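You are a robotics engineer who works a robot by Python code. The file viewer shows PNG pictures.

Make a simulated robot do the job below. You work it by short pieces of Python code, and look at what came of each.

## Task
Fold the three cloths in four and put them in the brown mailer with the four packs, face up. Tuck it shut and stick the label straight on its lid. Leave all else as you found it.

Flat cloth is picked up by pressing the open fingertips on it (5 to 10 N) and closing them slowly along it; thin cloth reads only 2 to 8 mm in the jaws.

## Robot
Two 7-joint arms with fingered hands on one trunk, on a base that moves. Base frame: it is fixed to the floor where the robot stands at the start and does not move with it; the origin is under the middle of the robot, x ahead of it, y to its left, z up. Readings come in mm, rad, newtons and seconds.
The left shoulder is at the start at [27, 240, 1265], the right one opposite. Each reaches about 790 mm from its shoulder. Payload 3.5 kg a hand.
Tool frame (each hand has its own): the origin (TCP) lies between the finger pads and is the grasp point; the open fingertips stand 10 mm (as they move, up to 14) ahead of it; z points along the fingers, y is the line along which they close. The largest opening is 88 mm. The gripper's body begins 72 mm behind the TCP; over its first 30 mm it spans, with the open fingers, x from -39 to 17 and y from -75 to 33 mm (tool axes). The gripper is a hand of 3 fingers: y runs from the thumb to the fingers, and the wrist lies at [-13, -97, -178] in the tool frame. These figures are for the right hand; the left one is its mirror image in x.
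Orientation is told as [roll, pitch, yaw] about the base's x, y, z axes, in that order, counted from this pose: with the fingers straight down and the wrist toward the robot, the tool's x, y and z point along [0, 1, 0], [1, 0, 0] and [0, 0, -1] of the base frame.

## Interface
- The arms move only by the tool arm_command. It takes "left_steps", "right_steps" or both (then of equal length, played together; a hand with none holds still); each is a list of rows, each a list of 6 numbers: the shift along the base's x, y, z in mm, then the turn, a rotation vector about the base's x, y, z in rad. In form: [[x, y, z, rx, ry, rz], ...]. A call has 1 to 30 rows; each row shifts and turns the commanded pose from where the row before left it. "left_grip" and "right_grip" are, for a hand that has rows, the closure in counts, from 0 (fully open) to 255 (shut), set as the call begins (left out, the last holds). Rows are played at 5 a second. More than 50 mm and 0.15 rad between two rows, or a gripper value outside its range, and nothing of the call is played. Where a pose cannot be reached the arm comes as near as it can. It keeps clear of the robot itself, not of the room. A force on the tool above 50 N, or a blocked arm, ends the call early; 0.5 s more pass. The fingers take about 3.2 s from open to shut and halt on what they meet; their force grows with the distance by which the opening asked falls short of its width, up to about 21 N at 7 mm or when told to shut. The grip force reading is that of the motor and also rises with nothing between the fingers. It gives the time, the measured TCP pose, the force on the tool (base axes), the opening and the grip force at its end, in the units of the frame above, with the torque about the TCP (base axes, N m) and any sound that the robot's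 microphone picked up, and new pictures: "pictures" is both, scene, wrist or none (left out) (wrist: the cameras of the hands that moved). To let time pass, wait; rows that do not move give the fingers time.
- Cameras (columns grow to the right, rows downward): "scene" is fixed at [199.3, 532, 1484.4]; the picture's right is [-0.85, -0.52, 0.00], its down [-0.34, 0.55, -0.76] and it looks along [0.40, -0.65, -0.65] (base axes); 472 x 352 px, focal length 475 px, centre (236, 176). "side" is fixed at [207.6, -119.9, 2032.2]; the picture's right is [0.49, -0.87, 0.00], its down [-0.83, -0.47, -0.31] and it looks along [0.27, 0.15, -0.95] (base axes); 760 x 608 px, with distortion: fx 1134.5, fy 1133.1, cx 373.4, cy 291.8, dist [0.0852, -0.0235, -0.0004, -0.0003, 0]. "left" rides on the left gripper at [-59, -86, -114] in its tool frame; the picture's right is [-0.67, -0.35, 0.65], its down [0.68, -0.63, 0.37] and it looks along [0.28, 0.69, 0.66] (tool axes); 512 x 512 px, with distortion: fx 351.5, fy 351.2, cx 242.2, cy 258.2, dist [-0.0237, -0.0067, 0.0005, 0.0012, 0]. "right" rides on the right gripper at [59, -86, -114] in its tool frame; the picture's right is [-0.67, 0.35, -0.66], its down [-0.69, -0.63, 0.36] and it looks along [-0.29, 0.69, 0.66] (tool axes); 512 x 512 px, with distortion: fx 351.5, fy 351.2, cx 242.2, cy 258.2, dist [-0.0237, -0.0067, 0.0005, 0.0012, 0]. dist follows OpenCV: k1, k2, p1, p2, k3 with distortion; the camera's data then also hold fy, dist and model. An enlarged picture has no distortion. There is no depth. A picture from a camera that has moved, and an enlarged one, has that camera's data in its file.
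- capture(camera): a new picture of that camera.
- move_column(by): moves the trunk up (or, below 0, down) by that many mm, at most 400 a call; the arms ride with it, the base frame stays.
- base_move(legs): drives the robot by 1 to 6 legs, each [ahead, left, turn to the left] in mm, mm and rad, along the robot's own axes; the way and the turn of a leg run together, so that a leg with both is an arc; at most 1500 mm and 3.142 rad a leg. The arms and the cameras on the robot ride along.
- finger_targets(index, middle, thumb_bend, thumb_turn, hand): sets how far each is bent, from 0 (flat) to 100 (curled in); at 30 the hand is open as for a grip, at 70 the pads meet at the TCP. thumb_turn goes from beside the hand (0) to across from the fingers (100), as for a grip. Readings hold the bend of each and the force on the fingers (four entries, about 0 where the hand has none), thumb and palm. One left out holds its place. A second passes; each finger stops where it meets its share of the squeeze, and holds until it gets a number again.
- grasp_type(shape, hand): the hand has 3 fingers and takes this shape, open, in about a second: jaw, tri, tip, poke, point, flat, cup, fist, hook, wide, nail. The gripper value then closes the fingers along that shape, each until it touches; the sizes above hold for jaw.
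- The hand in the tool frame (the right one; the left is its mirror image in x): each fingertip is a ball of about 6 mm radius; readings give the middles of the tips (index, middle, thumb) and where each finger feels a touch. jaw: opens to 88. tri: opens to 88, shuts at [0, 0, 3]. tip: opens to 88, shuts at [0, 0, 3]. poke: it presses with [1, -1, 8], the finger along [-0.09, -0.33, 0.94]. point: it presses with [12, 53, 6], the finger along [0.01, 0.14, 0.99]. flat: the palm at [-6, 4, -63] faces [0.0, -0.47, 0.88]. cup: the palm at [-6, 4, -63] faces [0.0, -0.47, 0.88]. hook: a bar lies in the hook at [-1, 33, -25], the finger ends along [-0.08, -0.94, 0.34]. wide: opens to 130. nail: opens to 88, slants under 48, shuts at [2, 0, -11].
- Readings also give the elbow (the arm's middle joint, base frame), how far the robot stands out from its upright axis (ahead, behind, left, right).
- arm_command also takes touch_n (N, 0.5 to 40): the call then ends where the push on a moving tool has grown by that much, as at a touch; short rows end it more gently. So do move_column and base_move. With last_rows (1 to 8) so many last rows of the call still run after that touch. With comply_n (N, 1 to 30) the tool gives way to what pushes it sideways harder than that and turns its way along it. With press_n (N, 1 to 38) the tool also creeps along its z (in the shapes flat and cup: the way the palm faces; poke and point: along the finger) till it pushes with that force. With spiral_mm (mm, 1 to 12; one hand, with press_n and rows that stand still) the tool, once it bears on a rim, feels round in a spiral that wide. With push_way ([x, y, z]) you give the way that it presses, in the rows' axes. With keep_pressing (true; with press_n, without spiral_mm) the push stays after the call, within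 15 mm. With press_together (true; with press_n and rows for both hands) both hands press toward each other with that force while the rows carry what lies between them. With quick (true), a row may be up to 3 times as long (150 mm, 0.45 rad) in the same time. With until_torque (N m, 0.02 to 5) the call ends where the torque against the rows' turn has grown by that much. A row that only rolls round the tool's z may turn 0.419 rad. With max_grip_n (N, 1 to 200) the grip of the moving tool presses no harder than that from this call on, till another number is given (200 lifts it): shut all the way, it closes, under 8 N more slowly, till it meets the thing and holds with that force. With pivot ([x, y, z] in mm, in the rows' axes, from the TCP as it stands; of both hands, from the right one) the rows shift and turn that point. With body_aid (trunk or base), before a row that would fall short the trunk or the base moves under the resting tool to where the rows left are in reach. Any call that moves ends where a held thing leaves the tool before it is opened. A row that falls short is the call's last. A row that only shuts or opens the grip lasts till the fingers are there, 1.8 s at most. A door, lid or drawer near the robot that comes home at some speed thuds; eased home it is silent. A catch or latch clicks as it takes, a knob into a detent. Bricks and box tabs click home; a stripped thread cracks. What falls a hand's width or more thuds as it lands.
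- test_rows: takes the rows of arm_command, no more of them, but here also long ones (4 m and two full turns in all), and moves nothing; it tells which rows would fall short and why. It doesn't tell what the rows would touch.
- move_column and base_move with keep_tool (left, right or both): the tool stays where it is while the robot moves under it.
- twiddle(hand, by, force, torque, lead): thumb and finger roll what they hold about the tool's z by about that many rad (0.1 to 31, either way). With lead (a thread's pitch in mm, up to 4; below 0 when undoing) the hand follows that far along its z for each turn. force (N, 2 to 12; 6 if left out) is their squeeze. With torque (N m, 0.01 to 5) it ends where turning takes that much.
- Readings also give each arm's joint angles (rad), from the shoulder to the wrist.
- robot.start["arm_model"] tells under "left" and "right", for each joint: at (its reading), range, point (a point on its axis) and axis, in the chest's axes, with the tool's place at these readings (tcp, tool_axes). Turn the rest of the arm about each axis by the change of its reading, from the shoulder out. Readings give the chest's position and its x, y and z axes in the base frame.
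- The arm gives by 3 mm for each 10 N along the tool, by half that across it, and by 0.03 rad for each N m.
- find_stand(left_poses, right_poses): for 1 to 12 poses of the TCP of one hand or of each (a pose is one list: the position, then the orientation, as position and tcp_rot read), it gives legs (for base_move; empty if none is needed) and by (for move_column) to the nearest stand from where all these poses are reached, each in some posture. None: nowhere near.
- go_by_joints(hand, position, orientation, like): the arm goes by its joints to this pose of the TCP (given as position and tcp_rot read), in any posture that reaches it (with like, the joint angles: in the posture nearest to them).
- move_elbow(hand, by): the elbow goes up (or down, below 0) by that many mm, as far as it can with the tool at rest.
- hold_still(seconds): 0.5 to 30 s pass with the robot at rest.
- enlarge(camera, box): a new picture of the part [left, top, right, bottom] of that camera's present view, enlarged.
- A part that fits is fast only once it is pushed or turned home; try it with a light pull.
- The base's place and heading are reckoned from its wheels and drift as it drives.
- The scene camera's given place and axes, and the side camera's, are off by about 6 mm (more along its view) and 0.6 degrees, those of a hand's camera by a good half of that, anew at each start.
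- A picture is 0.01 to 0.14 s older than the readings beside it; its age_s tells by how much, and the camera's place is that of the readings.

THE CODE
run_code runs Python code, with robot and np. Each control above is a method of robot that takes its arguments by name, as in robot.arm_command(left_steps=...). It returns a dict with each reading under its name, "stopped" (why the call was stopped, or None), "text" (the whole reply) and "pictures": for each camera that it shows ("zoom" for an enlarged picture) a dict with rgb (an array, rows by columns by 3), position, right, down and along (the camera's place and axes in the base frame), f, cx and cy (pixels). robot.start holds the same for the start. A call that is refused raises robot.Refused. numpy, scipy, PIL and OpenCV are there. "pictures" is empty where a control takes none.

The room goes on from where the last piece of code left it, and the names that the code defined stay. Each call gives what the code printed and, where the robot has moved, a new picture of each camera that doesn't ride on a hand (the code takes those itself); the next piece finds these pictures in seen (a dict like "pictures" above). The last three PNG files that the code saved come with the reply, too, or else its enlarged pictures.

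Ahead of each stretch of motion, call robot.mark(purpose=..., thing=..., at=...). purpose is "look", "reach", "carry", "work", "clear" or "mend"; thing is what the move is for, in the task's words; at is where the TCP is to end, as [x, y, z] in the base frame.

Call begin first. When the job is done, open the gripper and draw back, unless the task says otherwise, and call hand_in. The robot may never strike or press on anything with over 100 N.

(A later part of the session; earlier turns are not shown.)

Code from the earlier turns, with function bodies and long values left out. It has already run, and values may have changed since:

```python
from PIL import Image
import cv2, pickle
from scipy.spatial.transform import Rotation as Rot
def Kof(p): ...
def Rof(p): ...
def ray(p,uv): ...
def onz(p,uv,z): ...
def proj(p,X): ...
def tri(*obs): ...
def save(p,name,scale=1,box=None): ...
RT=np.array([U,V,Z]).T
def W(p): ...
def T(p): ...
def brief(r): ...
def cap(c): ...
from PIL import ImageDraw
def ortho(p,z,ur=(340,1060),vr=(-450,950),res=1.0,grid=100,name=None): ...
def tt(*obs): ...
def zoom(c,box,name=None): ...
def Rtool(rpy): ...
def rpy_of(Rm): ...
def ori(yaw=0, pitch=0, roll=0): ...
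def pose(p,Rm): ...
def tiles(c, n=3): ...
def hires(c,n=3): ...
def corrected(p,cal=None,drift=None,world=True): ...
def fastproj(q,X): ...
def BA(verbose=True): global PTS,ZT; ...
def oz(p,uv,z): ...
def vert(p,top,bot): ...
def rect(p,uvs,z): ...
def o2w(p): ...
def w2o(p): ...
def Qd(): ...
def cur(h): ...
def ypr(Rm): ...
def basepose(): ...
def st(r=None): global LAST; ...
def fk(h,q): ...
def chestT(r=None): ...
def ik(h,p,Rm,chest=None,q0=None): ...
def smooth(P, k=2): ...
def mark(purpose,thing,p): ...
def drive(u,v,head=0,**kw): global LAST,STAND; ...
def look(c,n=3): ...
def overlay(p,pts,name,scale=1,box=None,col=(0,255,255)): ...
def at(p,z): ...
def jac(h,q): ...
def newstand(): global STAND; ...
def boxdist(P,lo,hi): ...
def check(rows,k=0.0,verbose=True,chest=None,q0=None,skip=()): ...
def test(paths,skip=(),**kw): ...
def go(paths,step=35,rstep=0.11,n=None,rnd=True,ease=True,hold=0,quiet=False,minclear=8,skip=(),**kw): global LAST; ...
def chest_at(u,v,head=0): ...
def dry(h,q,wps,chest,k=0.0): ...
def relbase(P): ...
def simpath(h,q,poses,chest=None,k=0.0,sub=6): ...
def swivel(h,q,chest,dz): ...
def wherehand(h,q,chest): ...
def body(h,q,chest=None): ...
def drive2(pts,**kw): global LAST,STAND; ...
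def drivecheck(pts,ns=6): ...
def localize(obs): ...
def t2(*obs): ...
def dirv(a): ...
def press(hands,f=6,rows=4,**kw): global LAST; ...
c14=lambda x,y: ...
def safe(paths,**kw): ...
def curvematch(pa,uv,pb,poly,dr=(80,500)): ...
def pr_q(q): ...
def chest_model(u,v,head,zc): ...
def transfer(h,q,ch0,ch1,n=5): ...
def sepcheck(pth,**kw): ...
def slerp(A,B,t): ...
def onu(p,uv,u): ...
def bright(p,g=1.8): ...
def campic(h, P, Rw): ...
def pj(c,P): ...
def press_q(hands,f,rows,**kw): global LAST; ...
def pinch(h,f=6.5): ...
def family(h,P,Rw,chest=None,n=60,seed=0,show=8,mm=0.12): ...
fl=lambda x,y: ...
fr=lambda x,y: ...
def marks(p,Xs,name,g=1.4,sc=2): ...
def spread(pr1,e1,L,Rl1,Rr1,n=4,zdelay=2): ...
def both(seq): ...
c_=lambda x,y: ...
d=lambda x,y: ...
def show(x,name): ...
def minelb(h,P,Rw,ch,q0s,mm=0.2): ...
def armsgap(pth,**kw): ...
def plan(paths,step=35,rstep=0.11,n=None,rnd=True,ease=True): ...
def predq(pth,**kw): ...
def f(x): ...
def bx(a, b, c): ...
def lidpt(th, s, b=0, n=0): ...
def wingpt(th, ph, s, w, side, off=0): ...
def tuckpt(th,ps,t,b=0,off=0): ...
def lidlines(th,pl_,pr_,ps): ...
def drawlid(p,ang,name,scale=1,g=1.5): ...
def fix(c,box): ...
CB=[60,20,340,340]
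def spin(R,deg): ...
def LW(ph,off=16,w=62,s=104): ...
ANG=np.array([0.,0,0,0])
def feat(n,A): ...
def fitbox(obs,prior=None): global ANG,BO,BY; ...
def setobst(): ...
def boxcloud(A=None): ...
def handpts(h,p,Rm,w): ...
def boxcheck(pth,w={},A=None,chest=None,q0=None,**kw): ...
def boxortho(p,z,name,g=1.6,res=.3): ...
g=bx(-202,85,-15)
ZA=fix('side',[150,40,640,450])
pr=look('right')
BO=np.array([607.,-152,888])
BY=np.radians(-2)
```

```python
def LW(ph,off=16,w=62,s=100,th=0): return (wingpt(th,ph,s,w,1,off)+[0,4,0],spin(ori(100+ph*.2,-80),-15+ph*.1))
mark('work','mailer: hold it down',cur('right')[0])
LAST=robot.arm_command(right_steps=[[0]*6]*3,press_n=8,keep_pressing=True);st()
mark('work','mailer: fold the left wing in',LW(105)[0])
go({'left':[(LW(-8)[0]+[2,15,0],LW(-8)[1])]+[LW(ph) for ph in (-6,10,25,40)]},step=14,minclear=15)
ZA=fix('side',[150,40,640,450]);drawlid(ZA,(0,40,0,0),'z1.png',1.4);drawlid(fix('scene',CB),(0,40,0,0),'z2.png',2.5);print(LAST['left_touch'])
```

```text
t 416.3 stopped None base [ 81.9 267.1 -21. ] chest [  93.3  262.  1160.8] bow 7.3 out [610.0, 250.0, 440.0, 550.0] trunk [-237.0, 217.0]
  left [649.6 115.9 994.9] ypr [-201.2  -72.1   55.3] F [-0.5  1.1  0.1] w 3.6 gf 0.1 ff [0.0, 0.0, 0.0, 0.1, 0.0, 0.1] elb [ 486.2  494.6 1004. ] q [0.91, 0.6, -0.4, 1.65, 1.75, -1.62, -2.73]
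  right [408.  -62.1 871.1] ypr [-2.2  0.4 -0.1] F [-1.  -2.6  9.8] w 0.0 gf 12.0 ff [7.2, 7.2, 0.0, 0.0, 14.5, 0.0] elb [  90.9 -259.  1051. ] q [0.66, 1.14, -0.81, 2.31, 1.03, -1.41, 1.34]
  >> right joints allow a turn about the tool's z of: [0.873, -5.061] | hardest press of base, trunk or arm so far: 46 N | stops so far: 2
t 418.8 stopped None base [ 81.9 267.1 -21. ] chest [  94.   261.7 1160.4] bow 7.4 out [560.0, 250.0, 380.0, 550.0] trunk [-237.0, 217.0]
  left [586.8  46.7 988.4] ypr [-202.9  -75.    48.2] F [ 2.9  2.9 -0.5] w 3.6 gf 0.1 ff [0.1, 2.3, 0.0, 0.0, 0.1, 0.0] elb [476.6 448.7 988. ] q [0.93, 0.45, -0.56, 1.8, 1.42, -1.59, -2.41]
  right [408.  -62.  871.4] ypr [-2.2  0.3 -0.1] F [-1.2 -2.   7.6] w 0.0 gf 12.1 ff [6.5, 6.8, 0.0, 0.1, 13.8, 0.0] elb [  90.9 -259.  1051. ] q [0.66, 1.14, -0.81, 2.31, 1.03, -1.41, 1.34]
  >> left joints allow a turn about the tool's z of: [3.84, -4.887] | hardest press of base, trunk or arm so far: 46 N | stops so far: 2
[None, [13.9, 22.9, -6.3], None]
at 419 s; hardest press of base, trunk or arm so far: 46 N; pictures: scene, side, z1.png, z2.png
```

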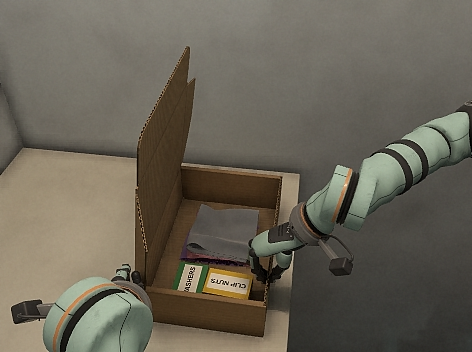

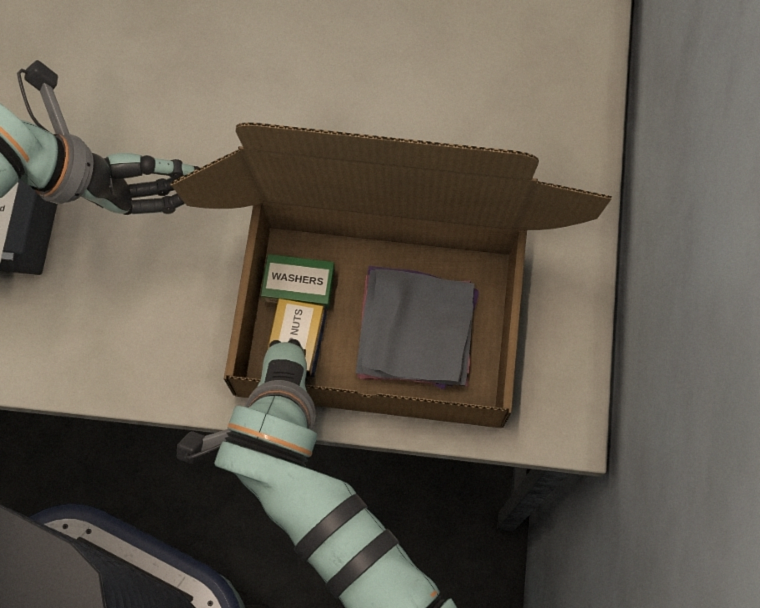

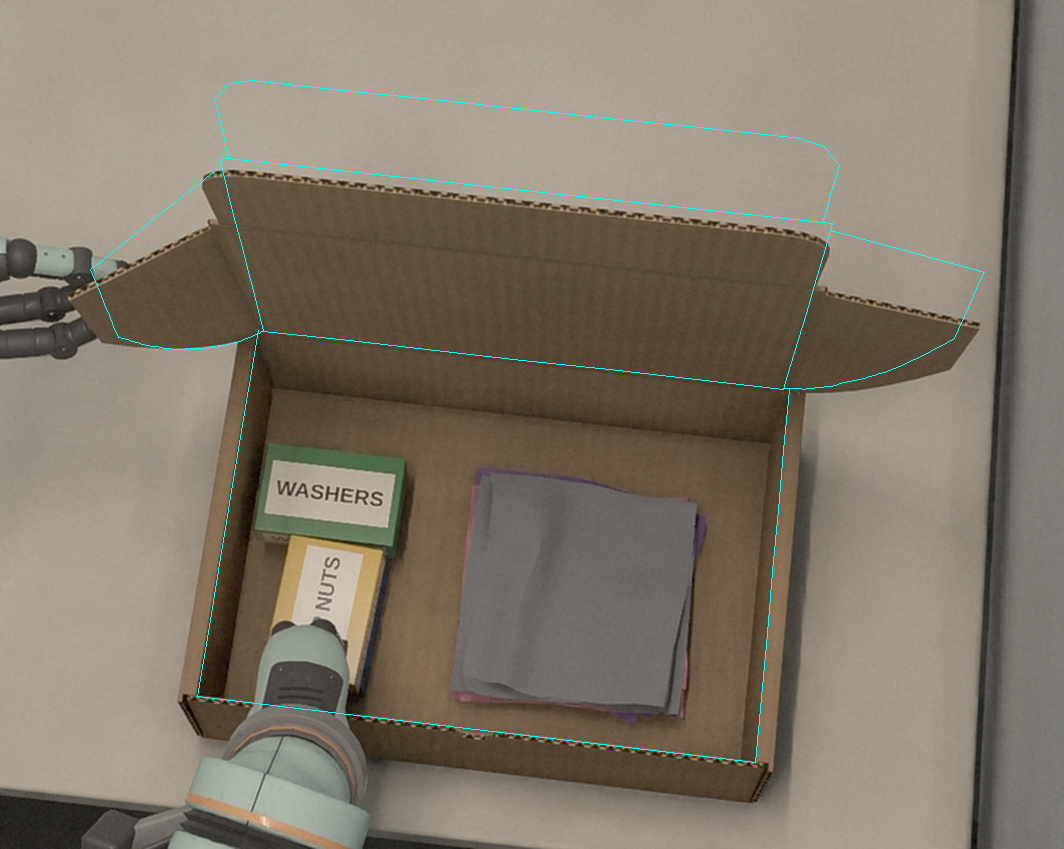

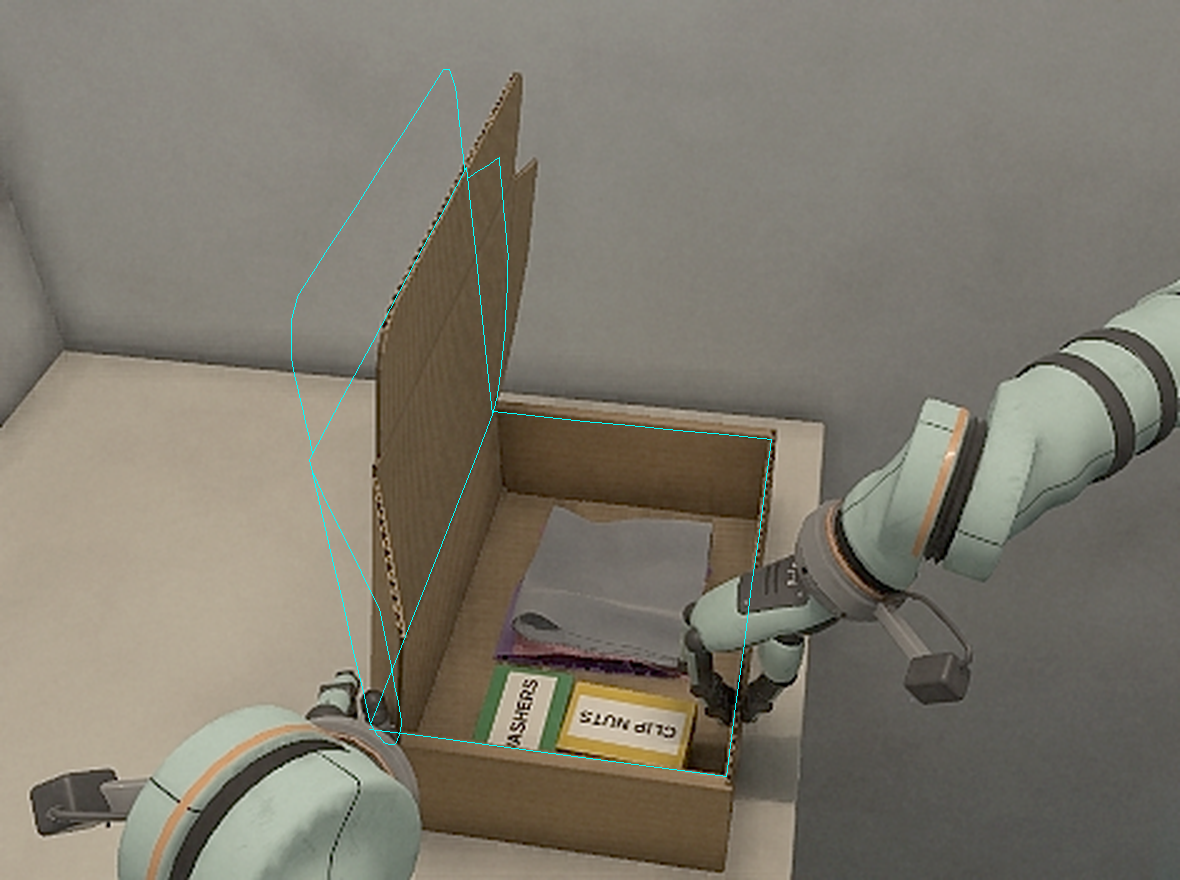

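```python
fitbox([(ZA,n,np.array(uv)/1.4) for n,uv in dict(cL=(221,224),cR=(818,287),wLt=(70,302),wLb=(101,341),wRt=(979,327),wRb=(951,369),iFL=(198,695),iFR=(756,761),iBR=(789,391)).items()],prior=np.array([10.,25,0,0]))
go({'left':[LW(ph,th=t,w=w_) for ph,t,w_ in ((52,1,61),(68,2,60),(85,2,60),(100,2,60),(112,2,60))]},step=12,minclear=15)
ZA=fix('side',[150,40,640,450]);drawlid(ZA,(2,105,0,0),'z1.png',1.4);drawlid(fix('scene',CB),(2,105,0,0),'z2.png',2.5);print(LAST['left_touch'])
pl=look('left');drawlid(pl,(2,105,0,0),'l.png',.67)
```

```text
box [ 607.9 -152.9   -1.4] lid,wL,wR,tuck [ 8.9 28.   1.1  0. ] res mm [1.  0.7 0.8 0.9 0.7 0.4 0.2 0.3 0.1]
t 420.9 stopped None base [ 81.9 267.1 -21. ] chest [  93.1  261.8 1160.8] bow 7.3 out [550.0, 250.0, 310.0, 550.0] trunk [-237.0, 217.0]
  left [545.1 -17.4 986. ] ypr [142.5 -79.5  19.7] F [1.1 5.2 0.3] w 3.3 gf 0.1 ff [0.0, 1.9, 0.1, 0.0, 0.0, 0.0] elb [460.9 372.8 990. ] q [1.03, 0.22, -0.76, 1.77, 1.03, -1.74, -1.97]
  right [407.9 -62.  871.5] ypr [-2.2  0.4 -0.1] F [-0.1 -1.7  7.2] w 0.0 gf 11.9 ff [6.9, 7.1, 0.0, 0.0, 13.5, 0.0] elb [  91.3 -258.1 1051. ] q [0.66, 1.14, -0.81, 2.31, 1.03, -1.41, 1.34]
  >> left joints allow a turn about the tool's z of: [3.665, -2.094] | hardest press of base, trunk or arm so far: 46 N | stops so far: 2
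[None, [12.5, 5.2, 9.7], None]
at 421 s; hardest press of base, trunk or arm so far: 46 N; pictures: scene, side, z1.png, z2.png, l.png
```

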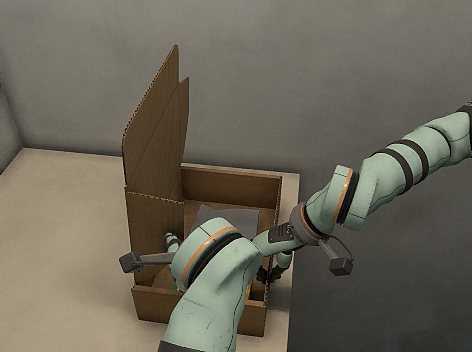

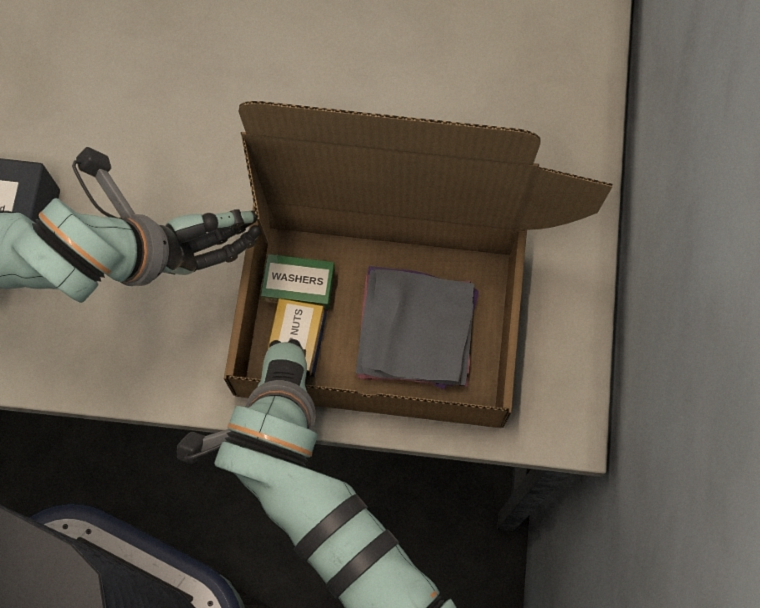

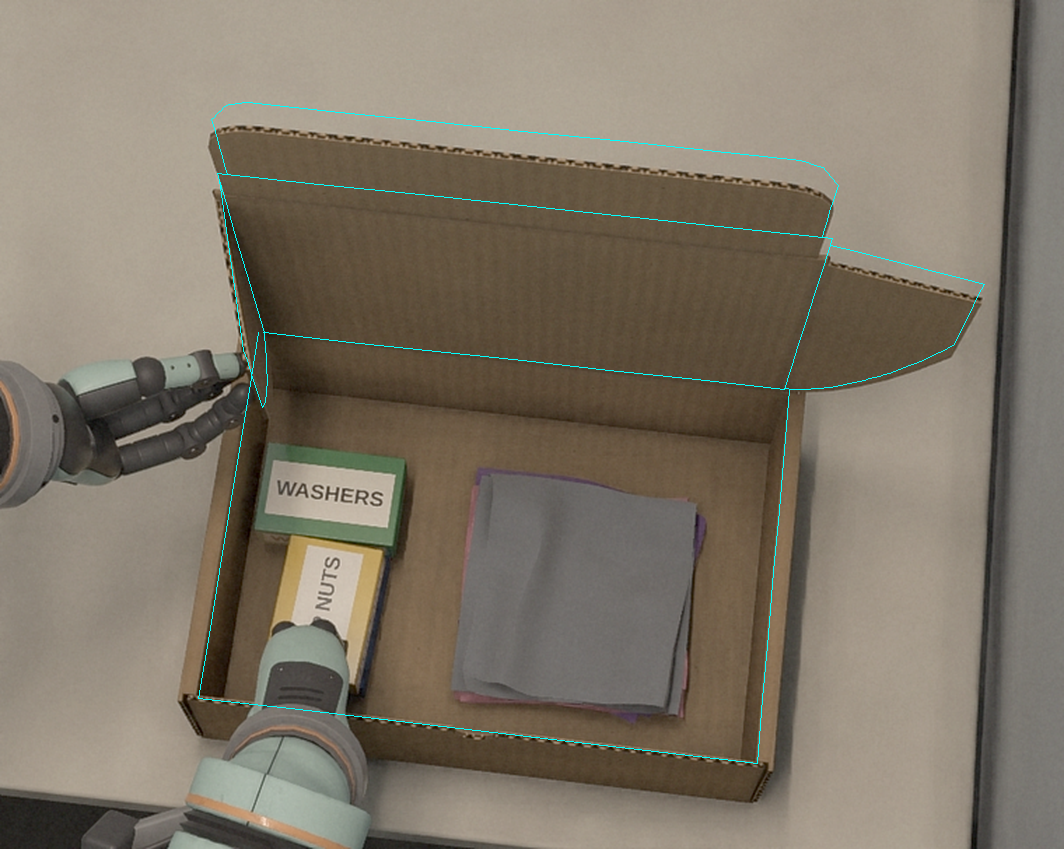

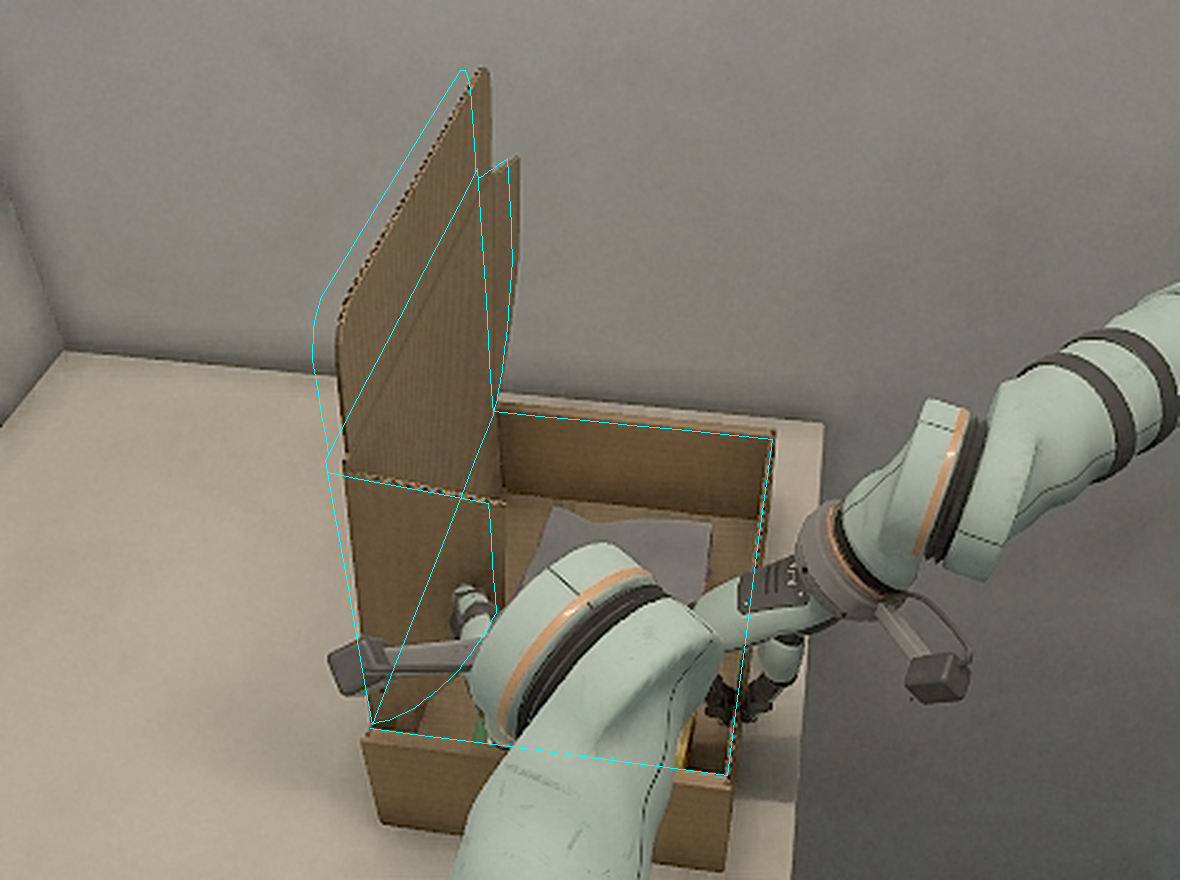

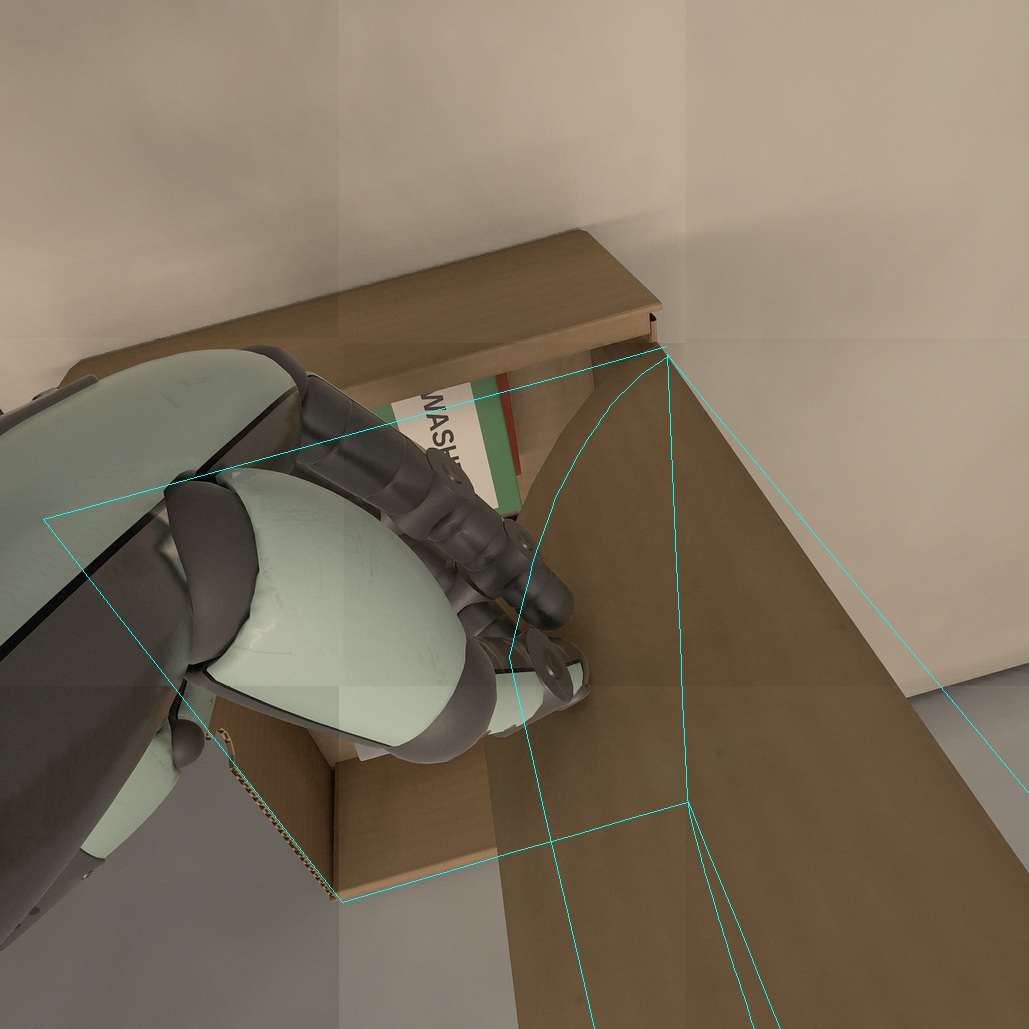

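```python
mark('clear','mailer: left wing',(548,22,987))
go({'left':[((548,22,987),cur('left')[1])]},step=14,minclear=15,hold=1)
ZA=fix('side',[150,40,640,450]);drawlid(ZA,(4,90,0,0),'z1.png',1.4);drawlid(fix('scene',CB),(4,90,0,0),'z2.png',2.5);print(LAST['left_touch'])
pl=look('left');drawlid(pl,(4,90,0,0),'l.png',.67)
```

```text
t 422.7 stopped None base [ 81.9 267.1 -21. ] chest [  93.2  261.6 1160.7] bow 7.3 out [540.0, 250.0, 340.0, 560.0] trunk [-237.0, 217.0]
  left [549.3  21.7 985.8] ypr [142.4 -79.5  19.7] F [-0.6  2.6 -0.4] w 3.6 gf 0.1 ff [0.1, 0.7, 0.1, 0.0, 0.0, 0.0] elb [464.5 407.1 980. ] q [0.96, 0.31, -0.72, 1.9, 1.08, -1.78, -1.96]
  right [408.  -62.  871.5] ypr [-2.2  0.4 -0.1] F [-0.3 -1.   7.3] w 0.0 gf 11.8 ff [6.8, 6.9, 0.0, 0.0, 13.7, 0.0] elb [  91.3 -258.1 1051. ] q [0.66, 1.14, -0.81, 2.31, 1.03, -1.41, 1.34]
  >> left joints allow a turn about the tool's z of: [3.491, -2.269] | hardest press of base, trunk or arm so far: 46 N | stops so far: 2
[None, [14.4, 5.9, 8.9], None]
at 423 s; hardest press of base, trunk or arm so far: 46 N; pictures: scene, side, z1.png, z2.png, l.png
```

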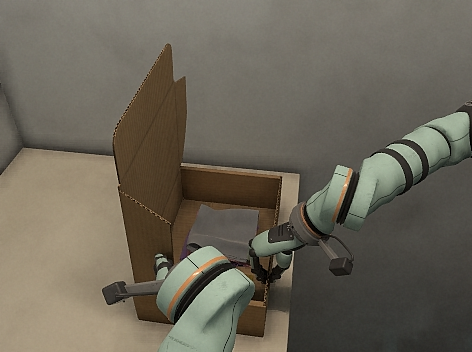

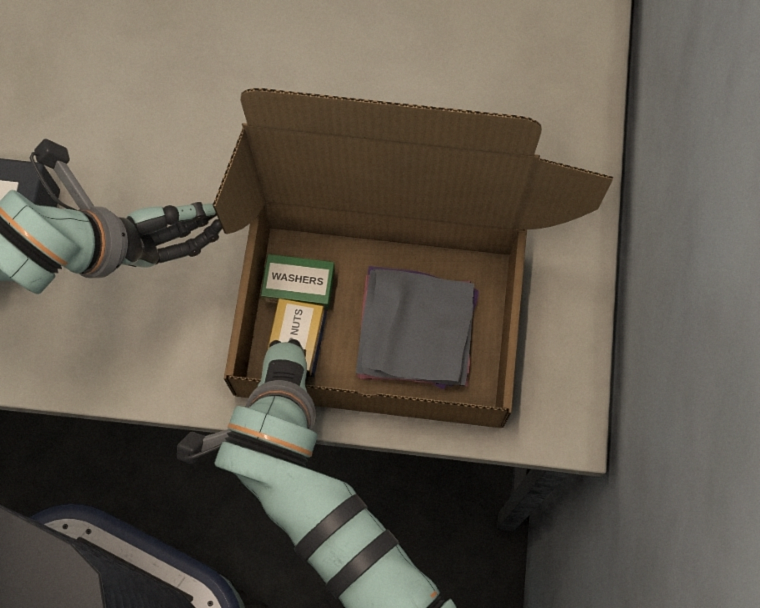

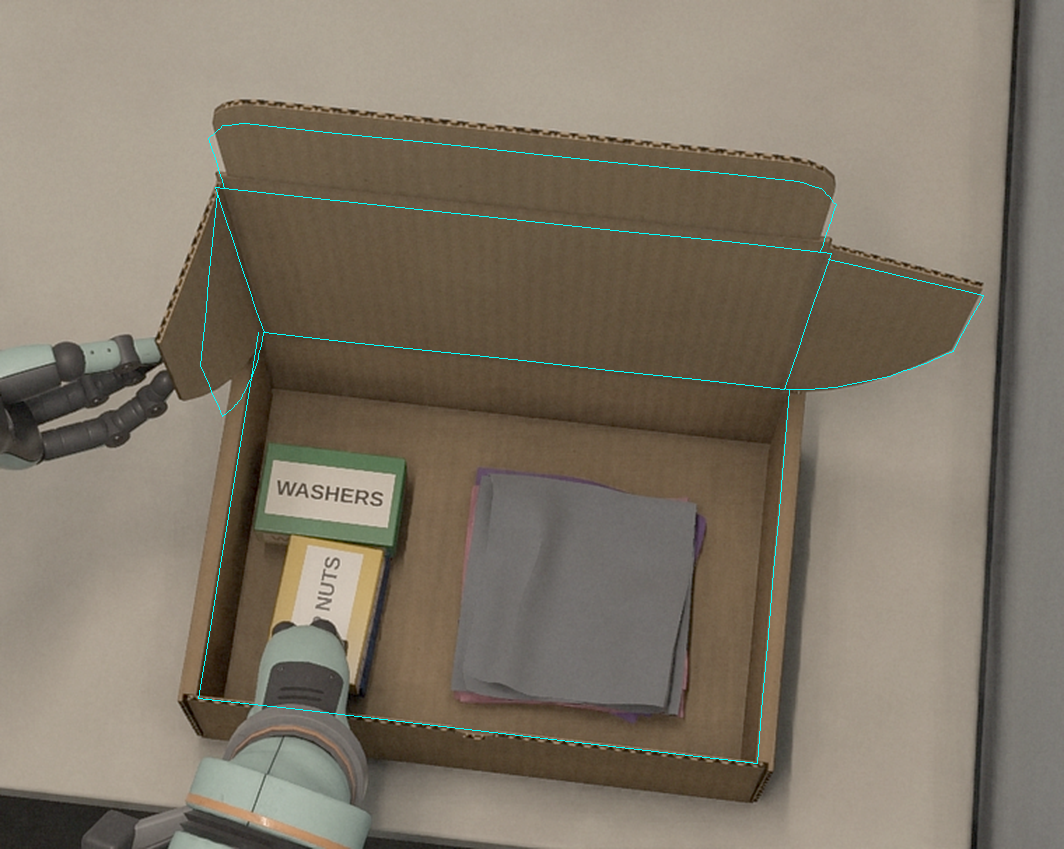

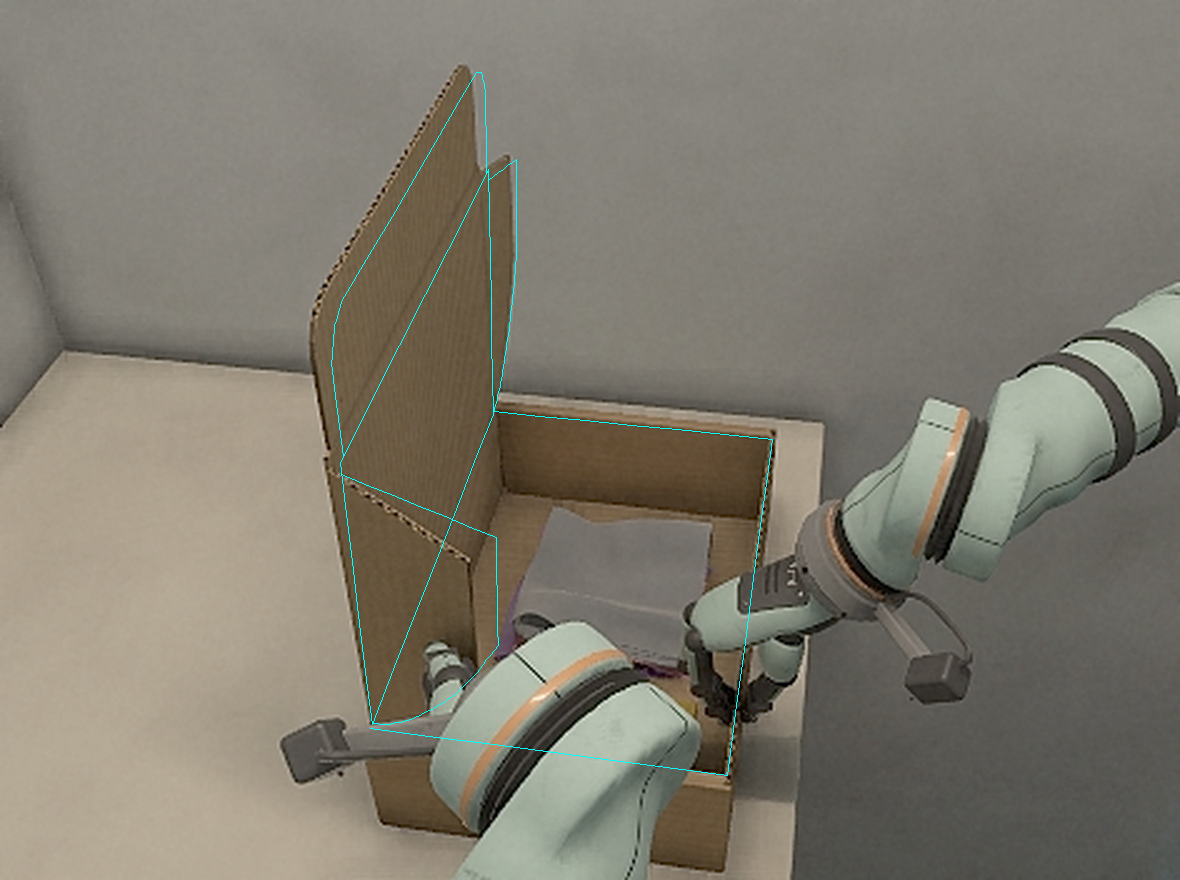

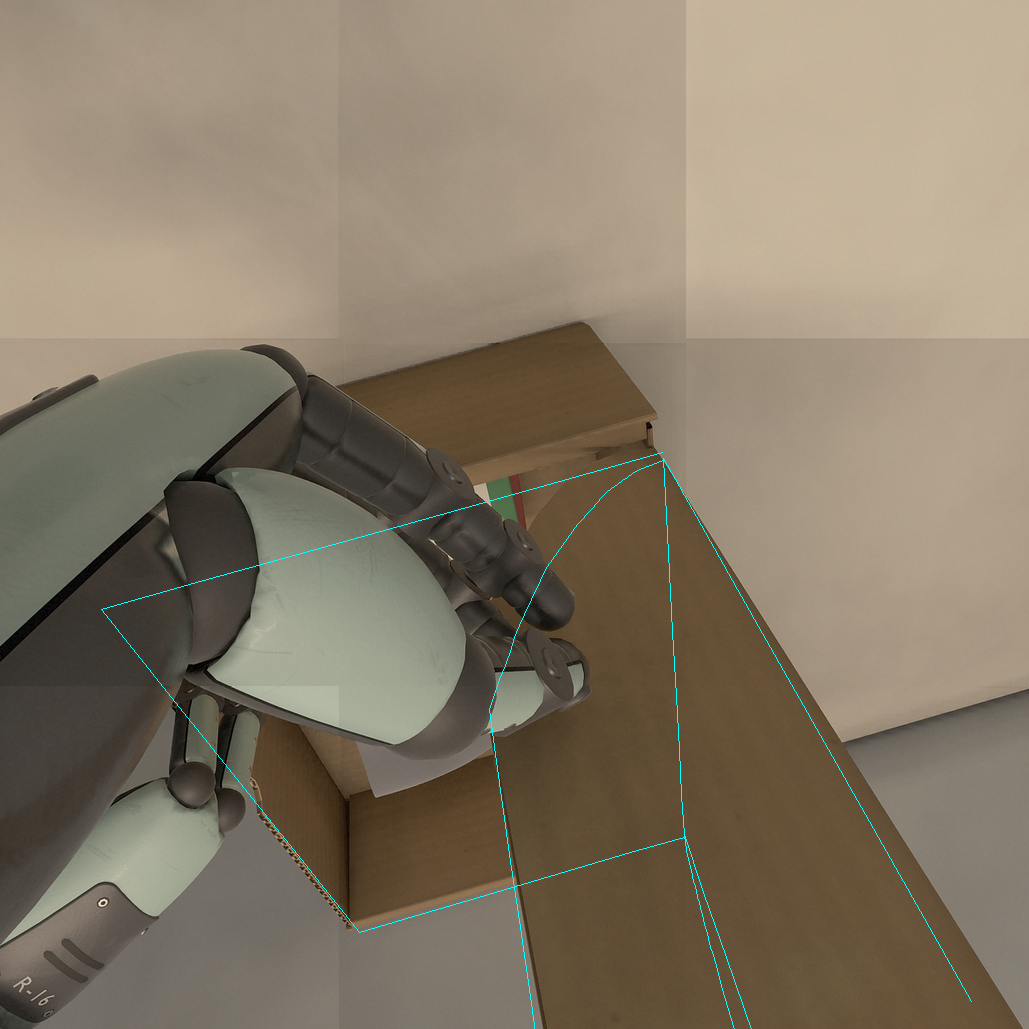

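```python
mark('work','mailer: crease the left wing',LW(155)[0])
pth={'left':[LW(ph,th=t,w=w_,off=o) for ph,t,w_,o in ((95,2,58,15),(118,1,57,14),(138,0,57,13),(152,-2,57,12))]}
armsgap(pth);test(pth)
go(pth,step=14,minclear=15,hold=3)
ZA=fix('side',[150,40,640,450]);drawlid(ZA,(-2,150,0,0),'z1.png',1.4);drawlid(fix('scene',CB),(-2,150,0,0),'z2.png',2.5);print(LAST['left_touch'])
pl=look('left');drawlid(pl,(-2,150,0,0),'l.png',.67)
```

```text
gap [120, 98, 93]
3 rows: every row is in reach
  chk left {'disp': (59, 'upper')} elbow end [ 456.5  325.7 1014.7] err 0.0 limits {}
t 425.1 stopped None base [ 81.9 267.1 -21. ] chest [  93.3  261.4 1160.1] bow 7.4 out [590.0, 250.0, 300.0, 560.0] trunk [-237.0, 217.0]
  left [575.7 -55.3 989.3] ypr [128.3 -79.8  -2.1] F [-1.9  3.4 -0.4] w 1.0 gf 0.1 ff [0.1, 0.0, 0.0, 0.0, 1.5, 0.0] elb [ 473.3  332.9 1035. ] q [1.23, 0.17, -0.87, 1.51, 0.98, -1.67, -1.85]
  right [407.9 -62.2 871.4] ypr [-2.2  0.4 -0.1] F [ 0.3 -1.9  8.5] w 0.0 gf 12.6 ff [6.6, 6.7, 0.0, 0.0, 12.9, 0.1] elb [  91.8 -259.4 1051. ] q [0.66, 1.14, -0.81, 2.31, 1.03, -1.41, 1.34]
  >> left joints allow a turn about the tool's z of: [3.491, -2.269] | hardest press of base, trunk or arm so far: 46 N | stops so far: 2
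[None, None, [-2.1, -9.9, 10.2]]
at 425 s; hardest press of base, trunk or arm so far: 46 N; pictures: scene, side, z1.png, z2.png, l.png
```

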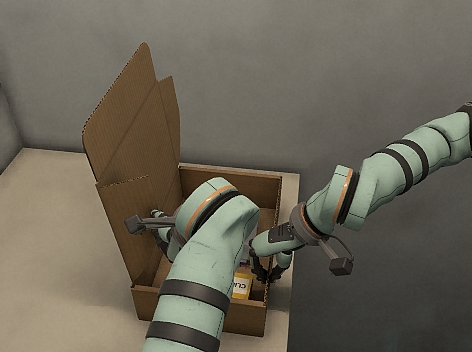

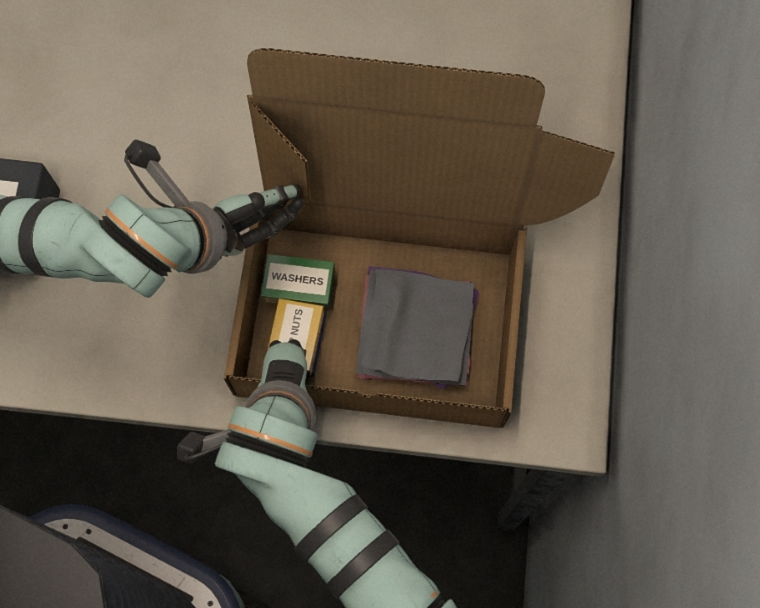

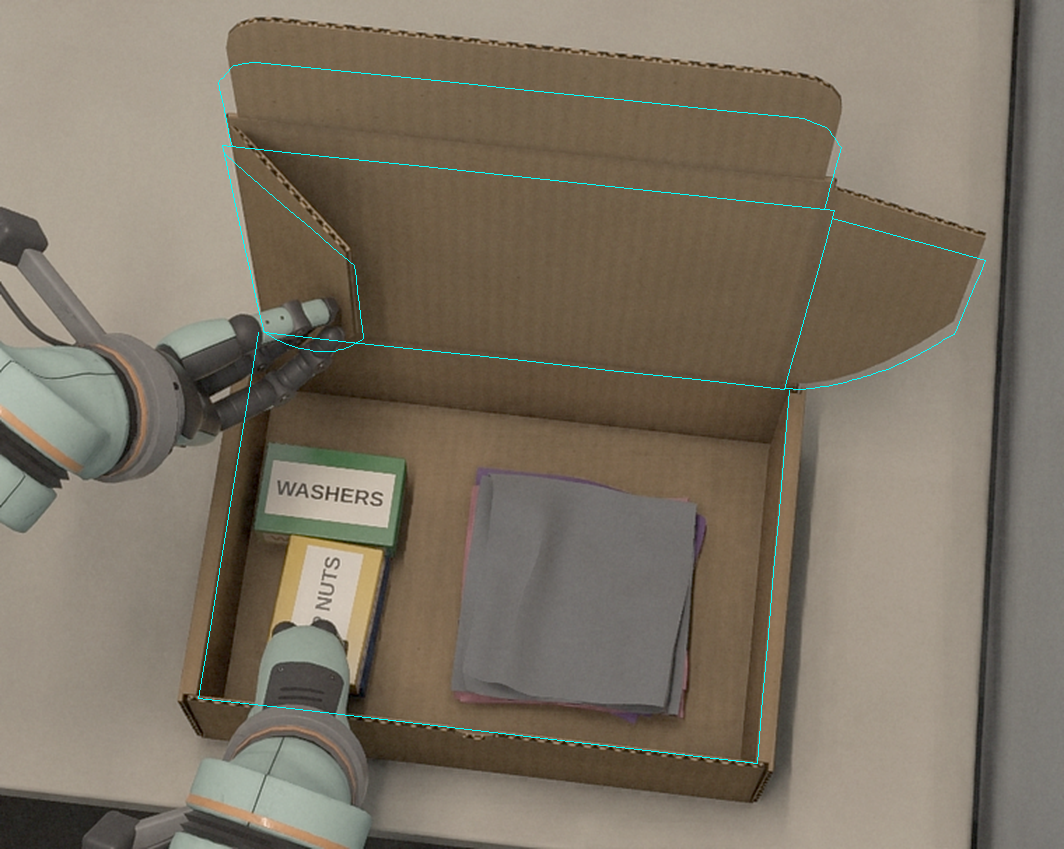

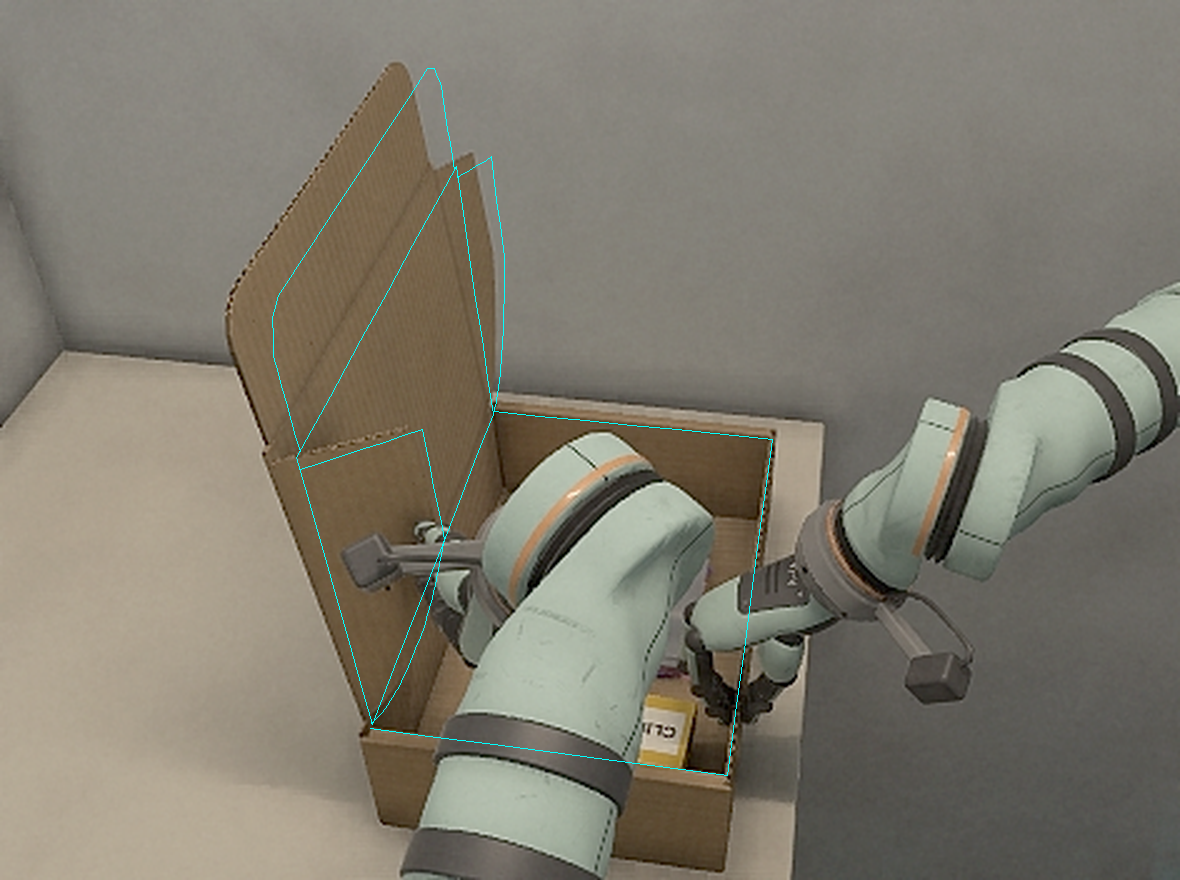

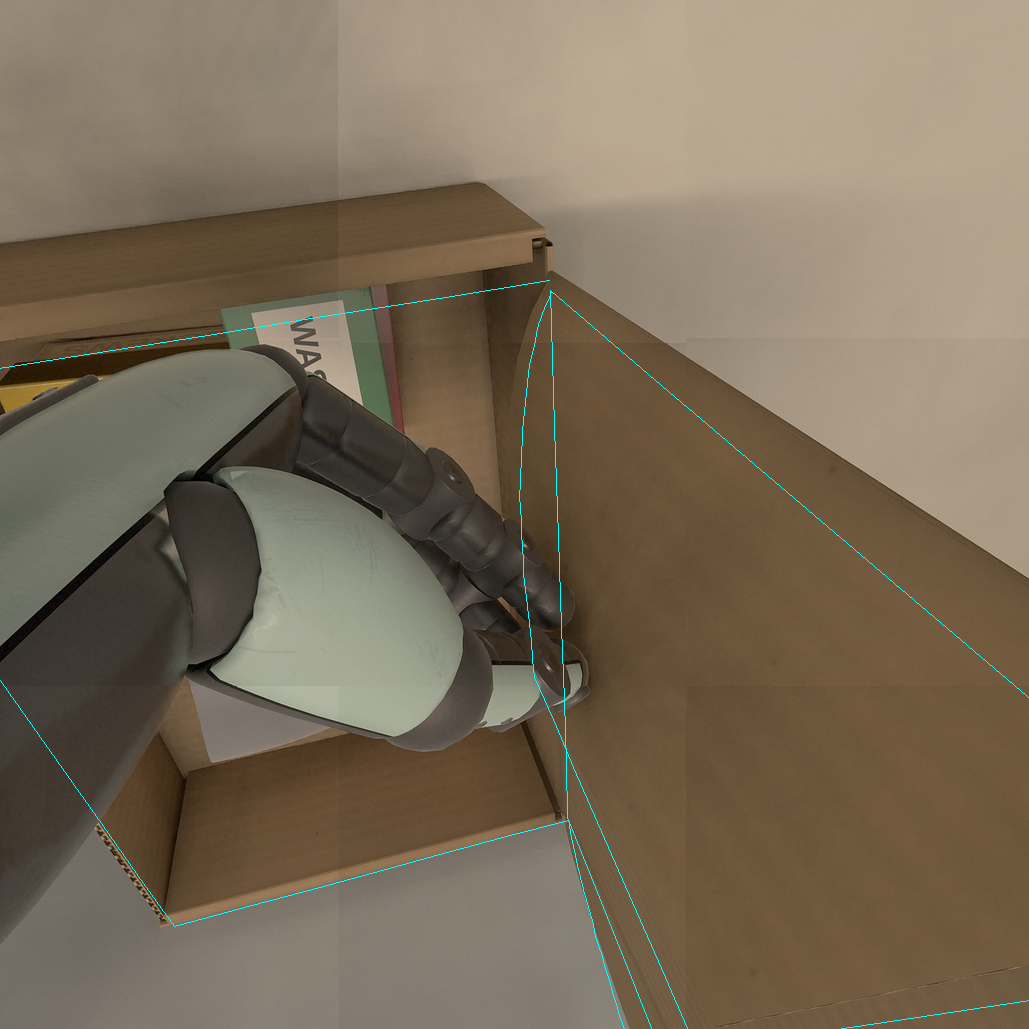

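```python
mark('clear','mailer: left wing',(500,40,975))
pth={'left':[((553,-32,988),spin(ori(126,-80),-2)),((540,5,986),spin(ori(126,-78),-2)),((515,35,978),ori(128,-72))]}
armsgap(pth);go(pth,step=22,minclear=15,hold=1)
ZA=fix('side',[150,40,640,450]);drawlid(ZA,(-2,85,0,0),'z1.png',1.4);drawlid(fix('scene',CB),(-2,85,0,0),'z2.png',2.5);print(LAST['left_touch'])
```

```text
gap [93, 101, 115, 123, 122]
t 427.1 stopped None base [ 81.9 267.1 -21. ] chest [  93.1  261.7 1160.6] bow 7.3 out [500.0, 250.0, 330.0, 550.0] trunk [-237.0, 217.0]
  left [515.1  34.6 978. ] ypr [128.9 -72.1   1.1] F [ 0.3  0.3 -0.1] w 2.0 gf 0.0 ff [0.0, 0.1, 0.1, 0.1, 0.0, 0.0] elb [ 490.3  396.2 1022. ] q [1.13, 0.37, -0.91, 1.96, 1.29, -1.99, -1.58]
  right [408.1 -62.  871.2] ypr [-2.2  0.4 -0.1] F [-1.4 -1.6  8.7] w 0.0 gf 11.7 ff [6.2, 6.9, 0.0, 0.0, 13.2, 0.1] elb [  92.2 -258.5 1051. ] q [0.66, 1.13, -0.81, 2.31, 1.03, -1.41, 1.34]
  >> left joints allow a turn about the tool's z of: [3.491, -2.443] | hardest press of base, trunk or arm so far: 46 N | stops so far: 2
Traceback (most recent call last):
  File "code249", line 4, in <module>
    ZA=fix('side',[150,40,640,450]);drawlid(ZA,(-2,85,0,0),'z1.png',1.4);drawlid(fix('scene',CB),(-2,85,0,0),'z2.png',2.5);print(LAST['left_touch'])
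                                                                                                                                 ~~~~^^^^^^^^^^^^^^
KeyError: 'left_touch'
at 427 s; hardest press of base, trunk or arm so far: 46 N; pictures: scene, side, z1.png, z2.png
```

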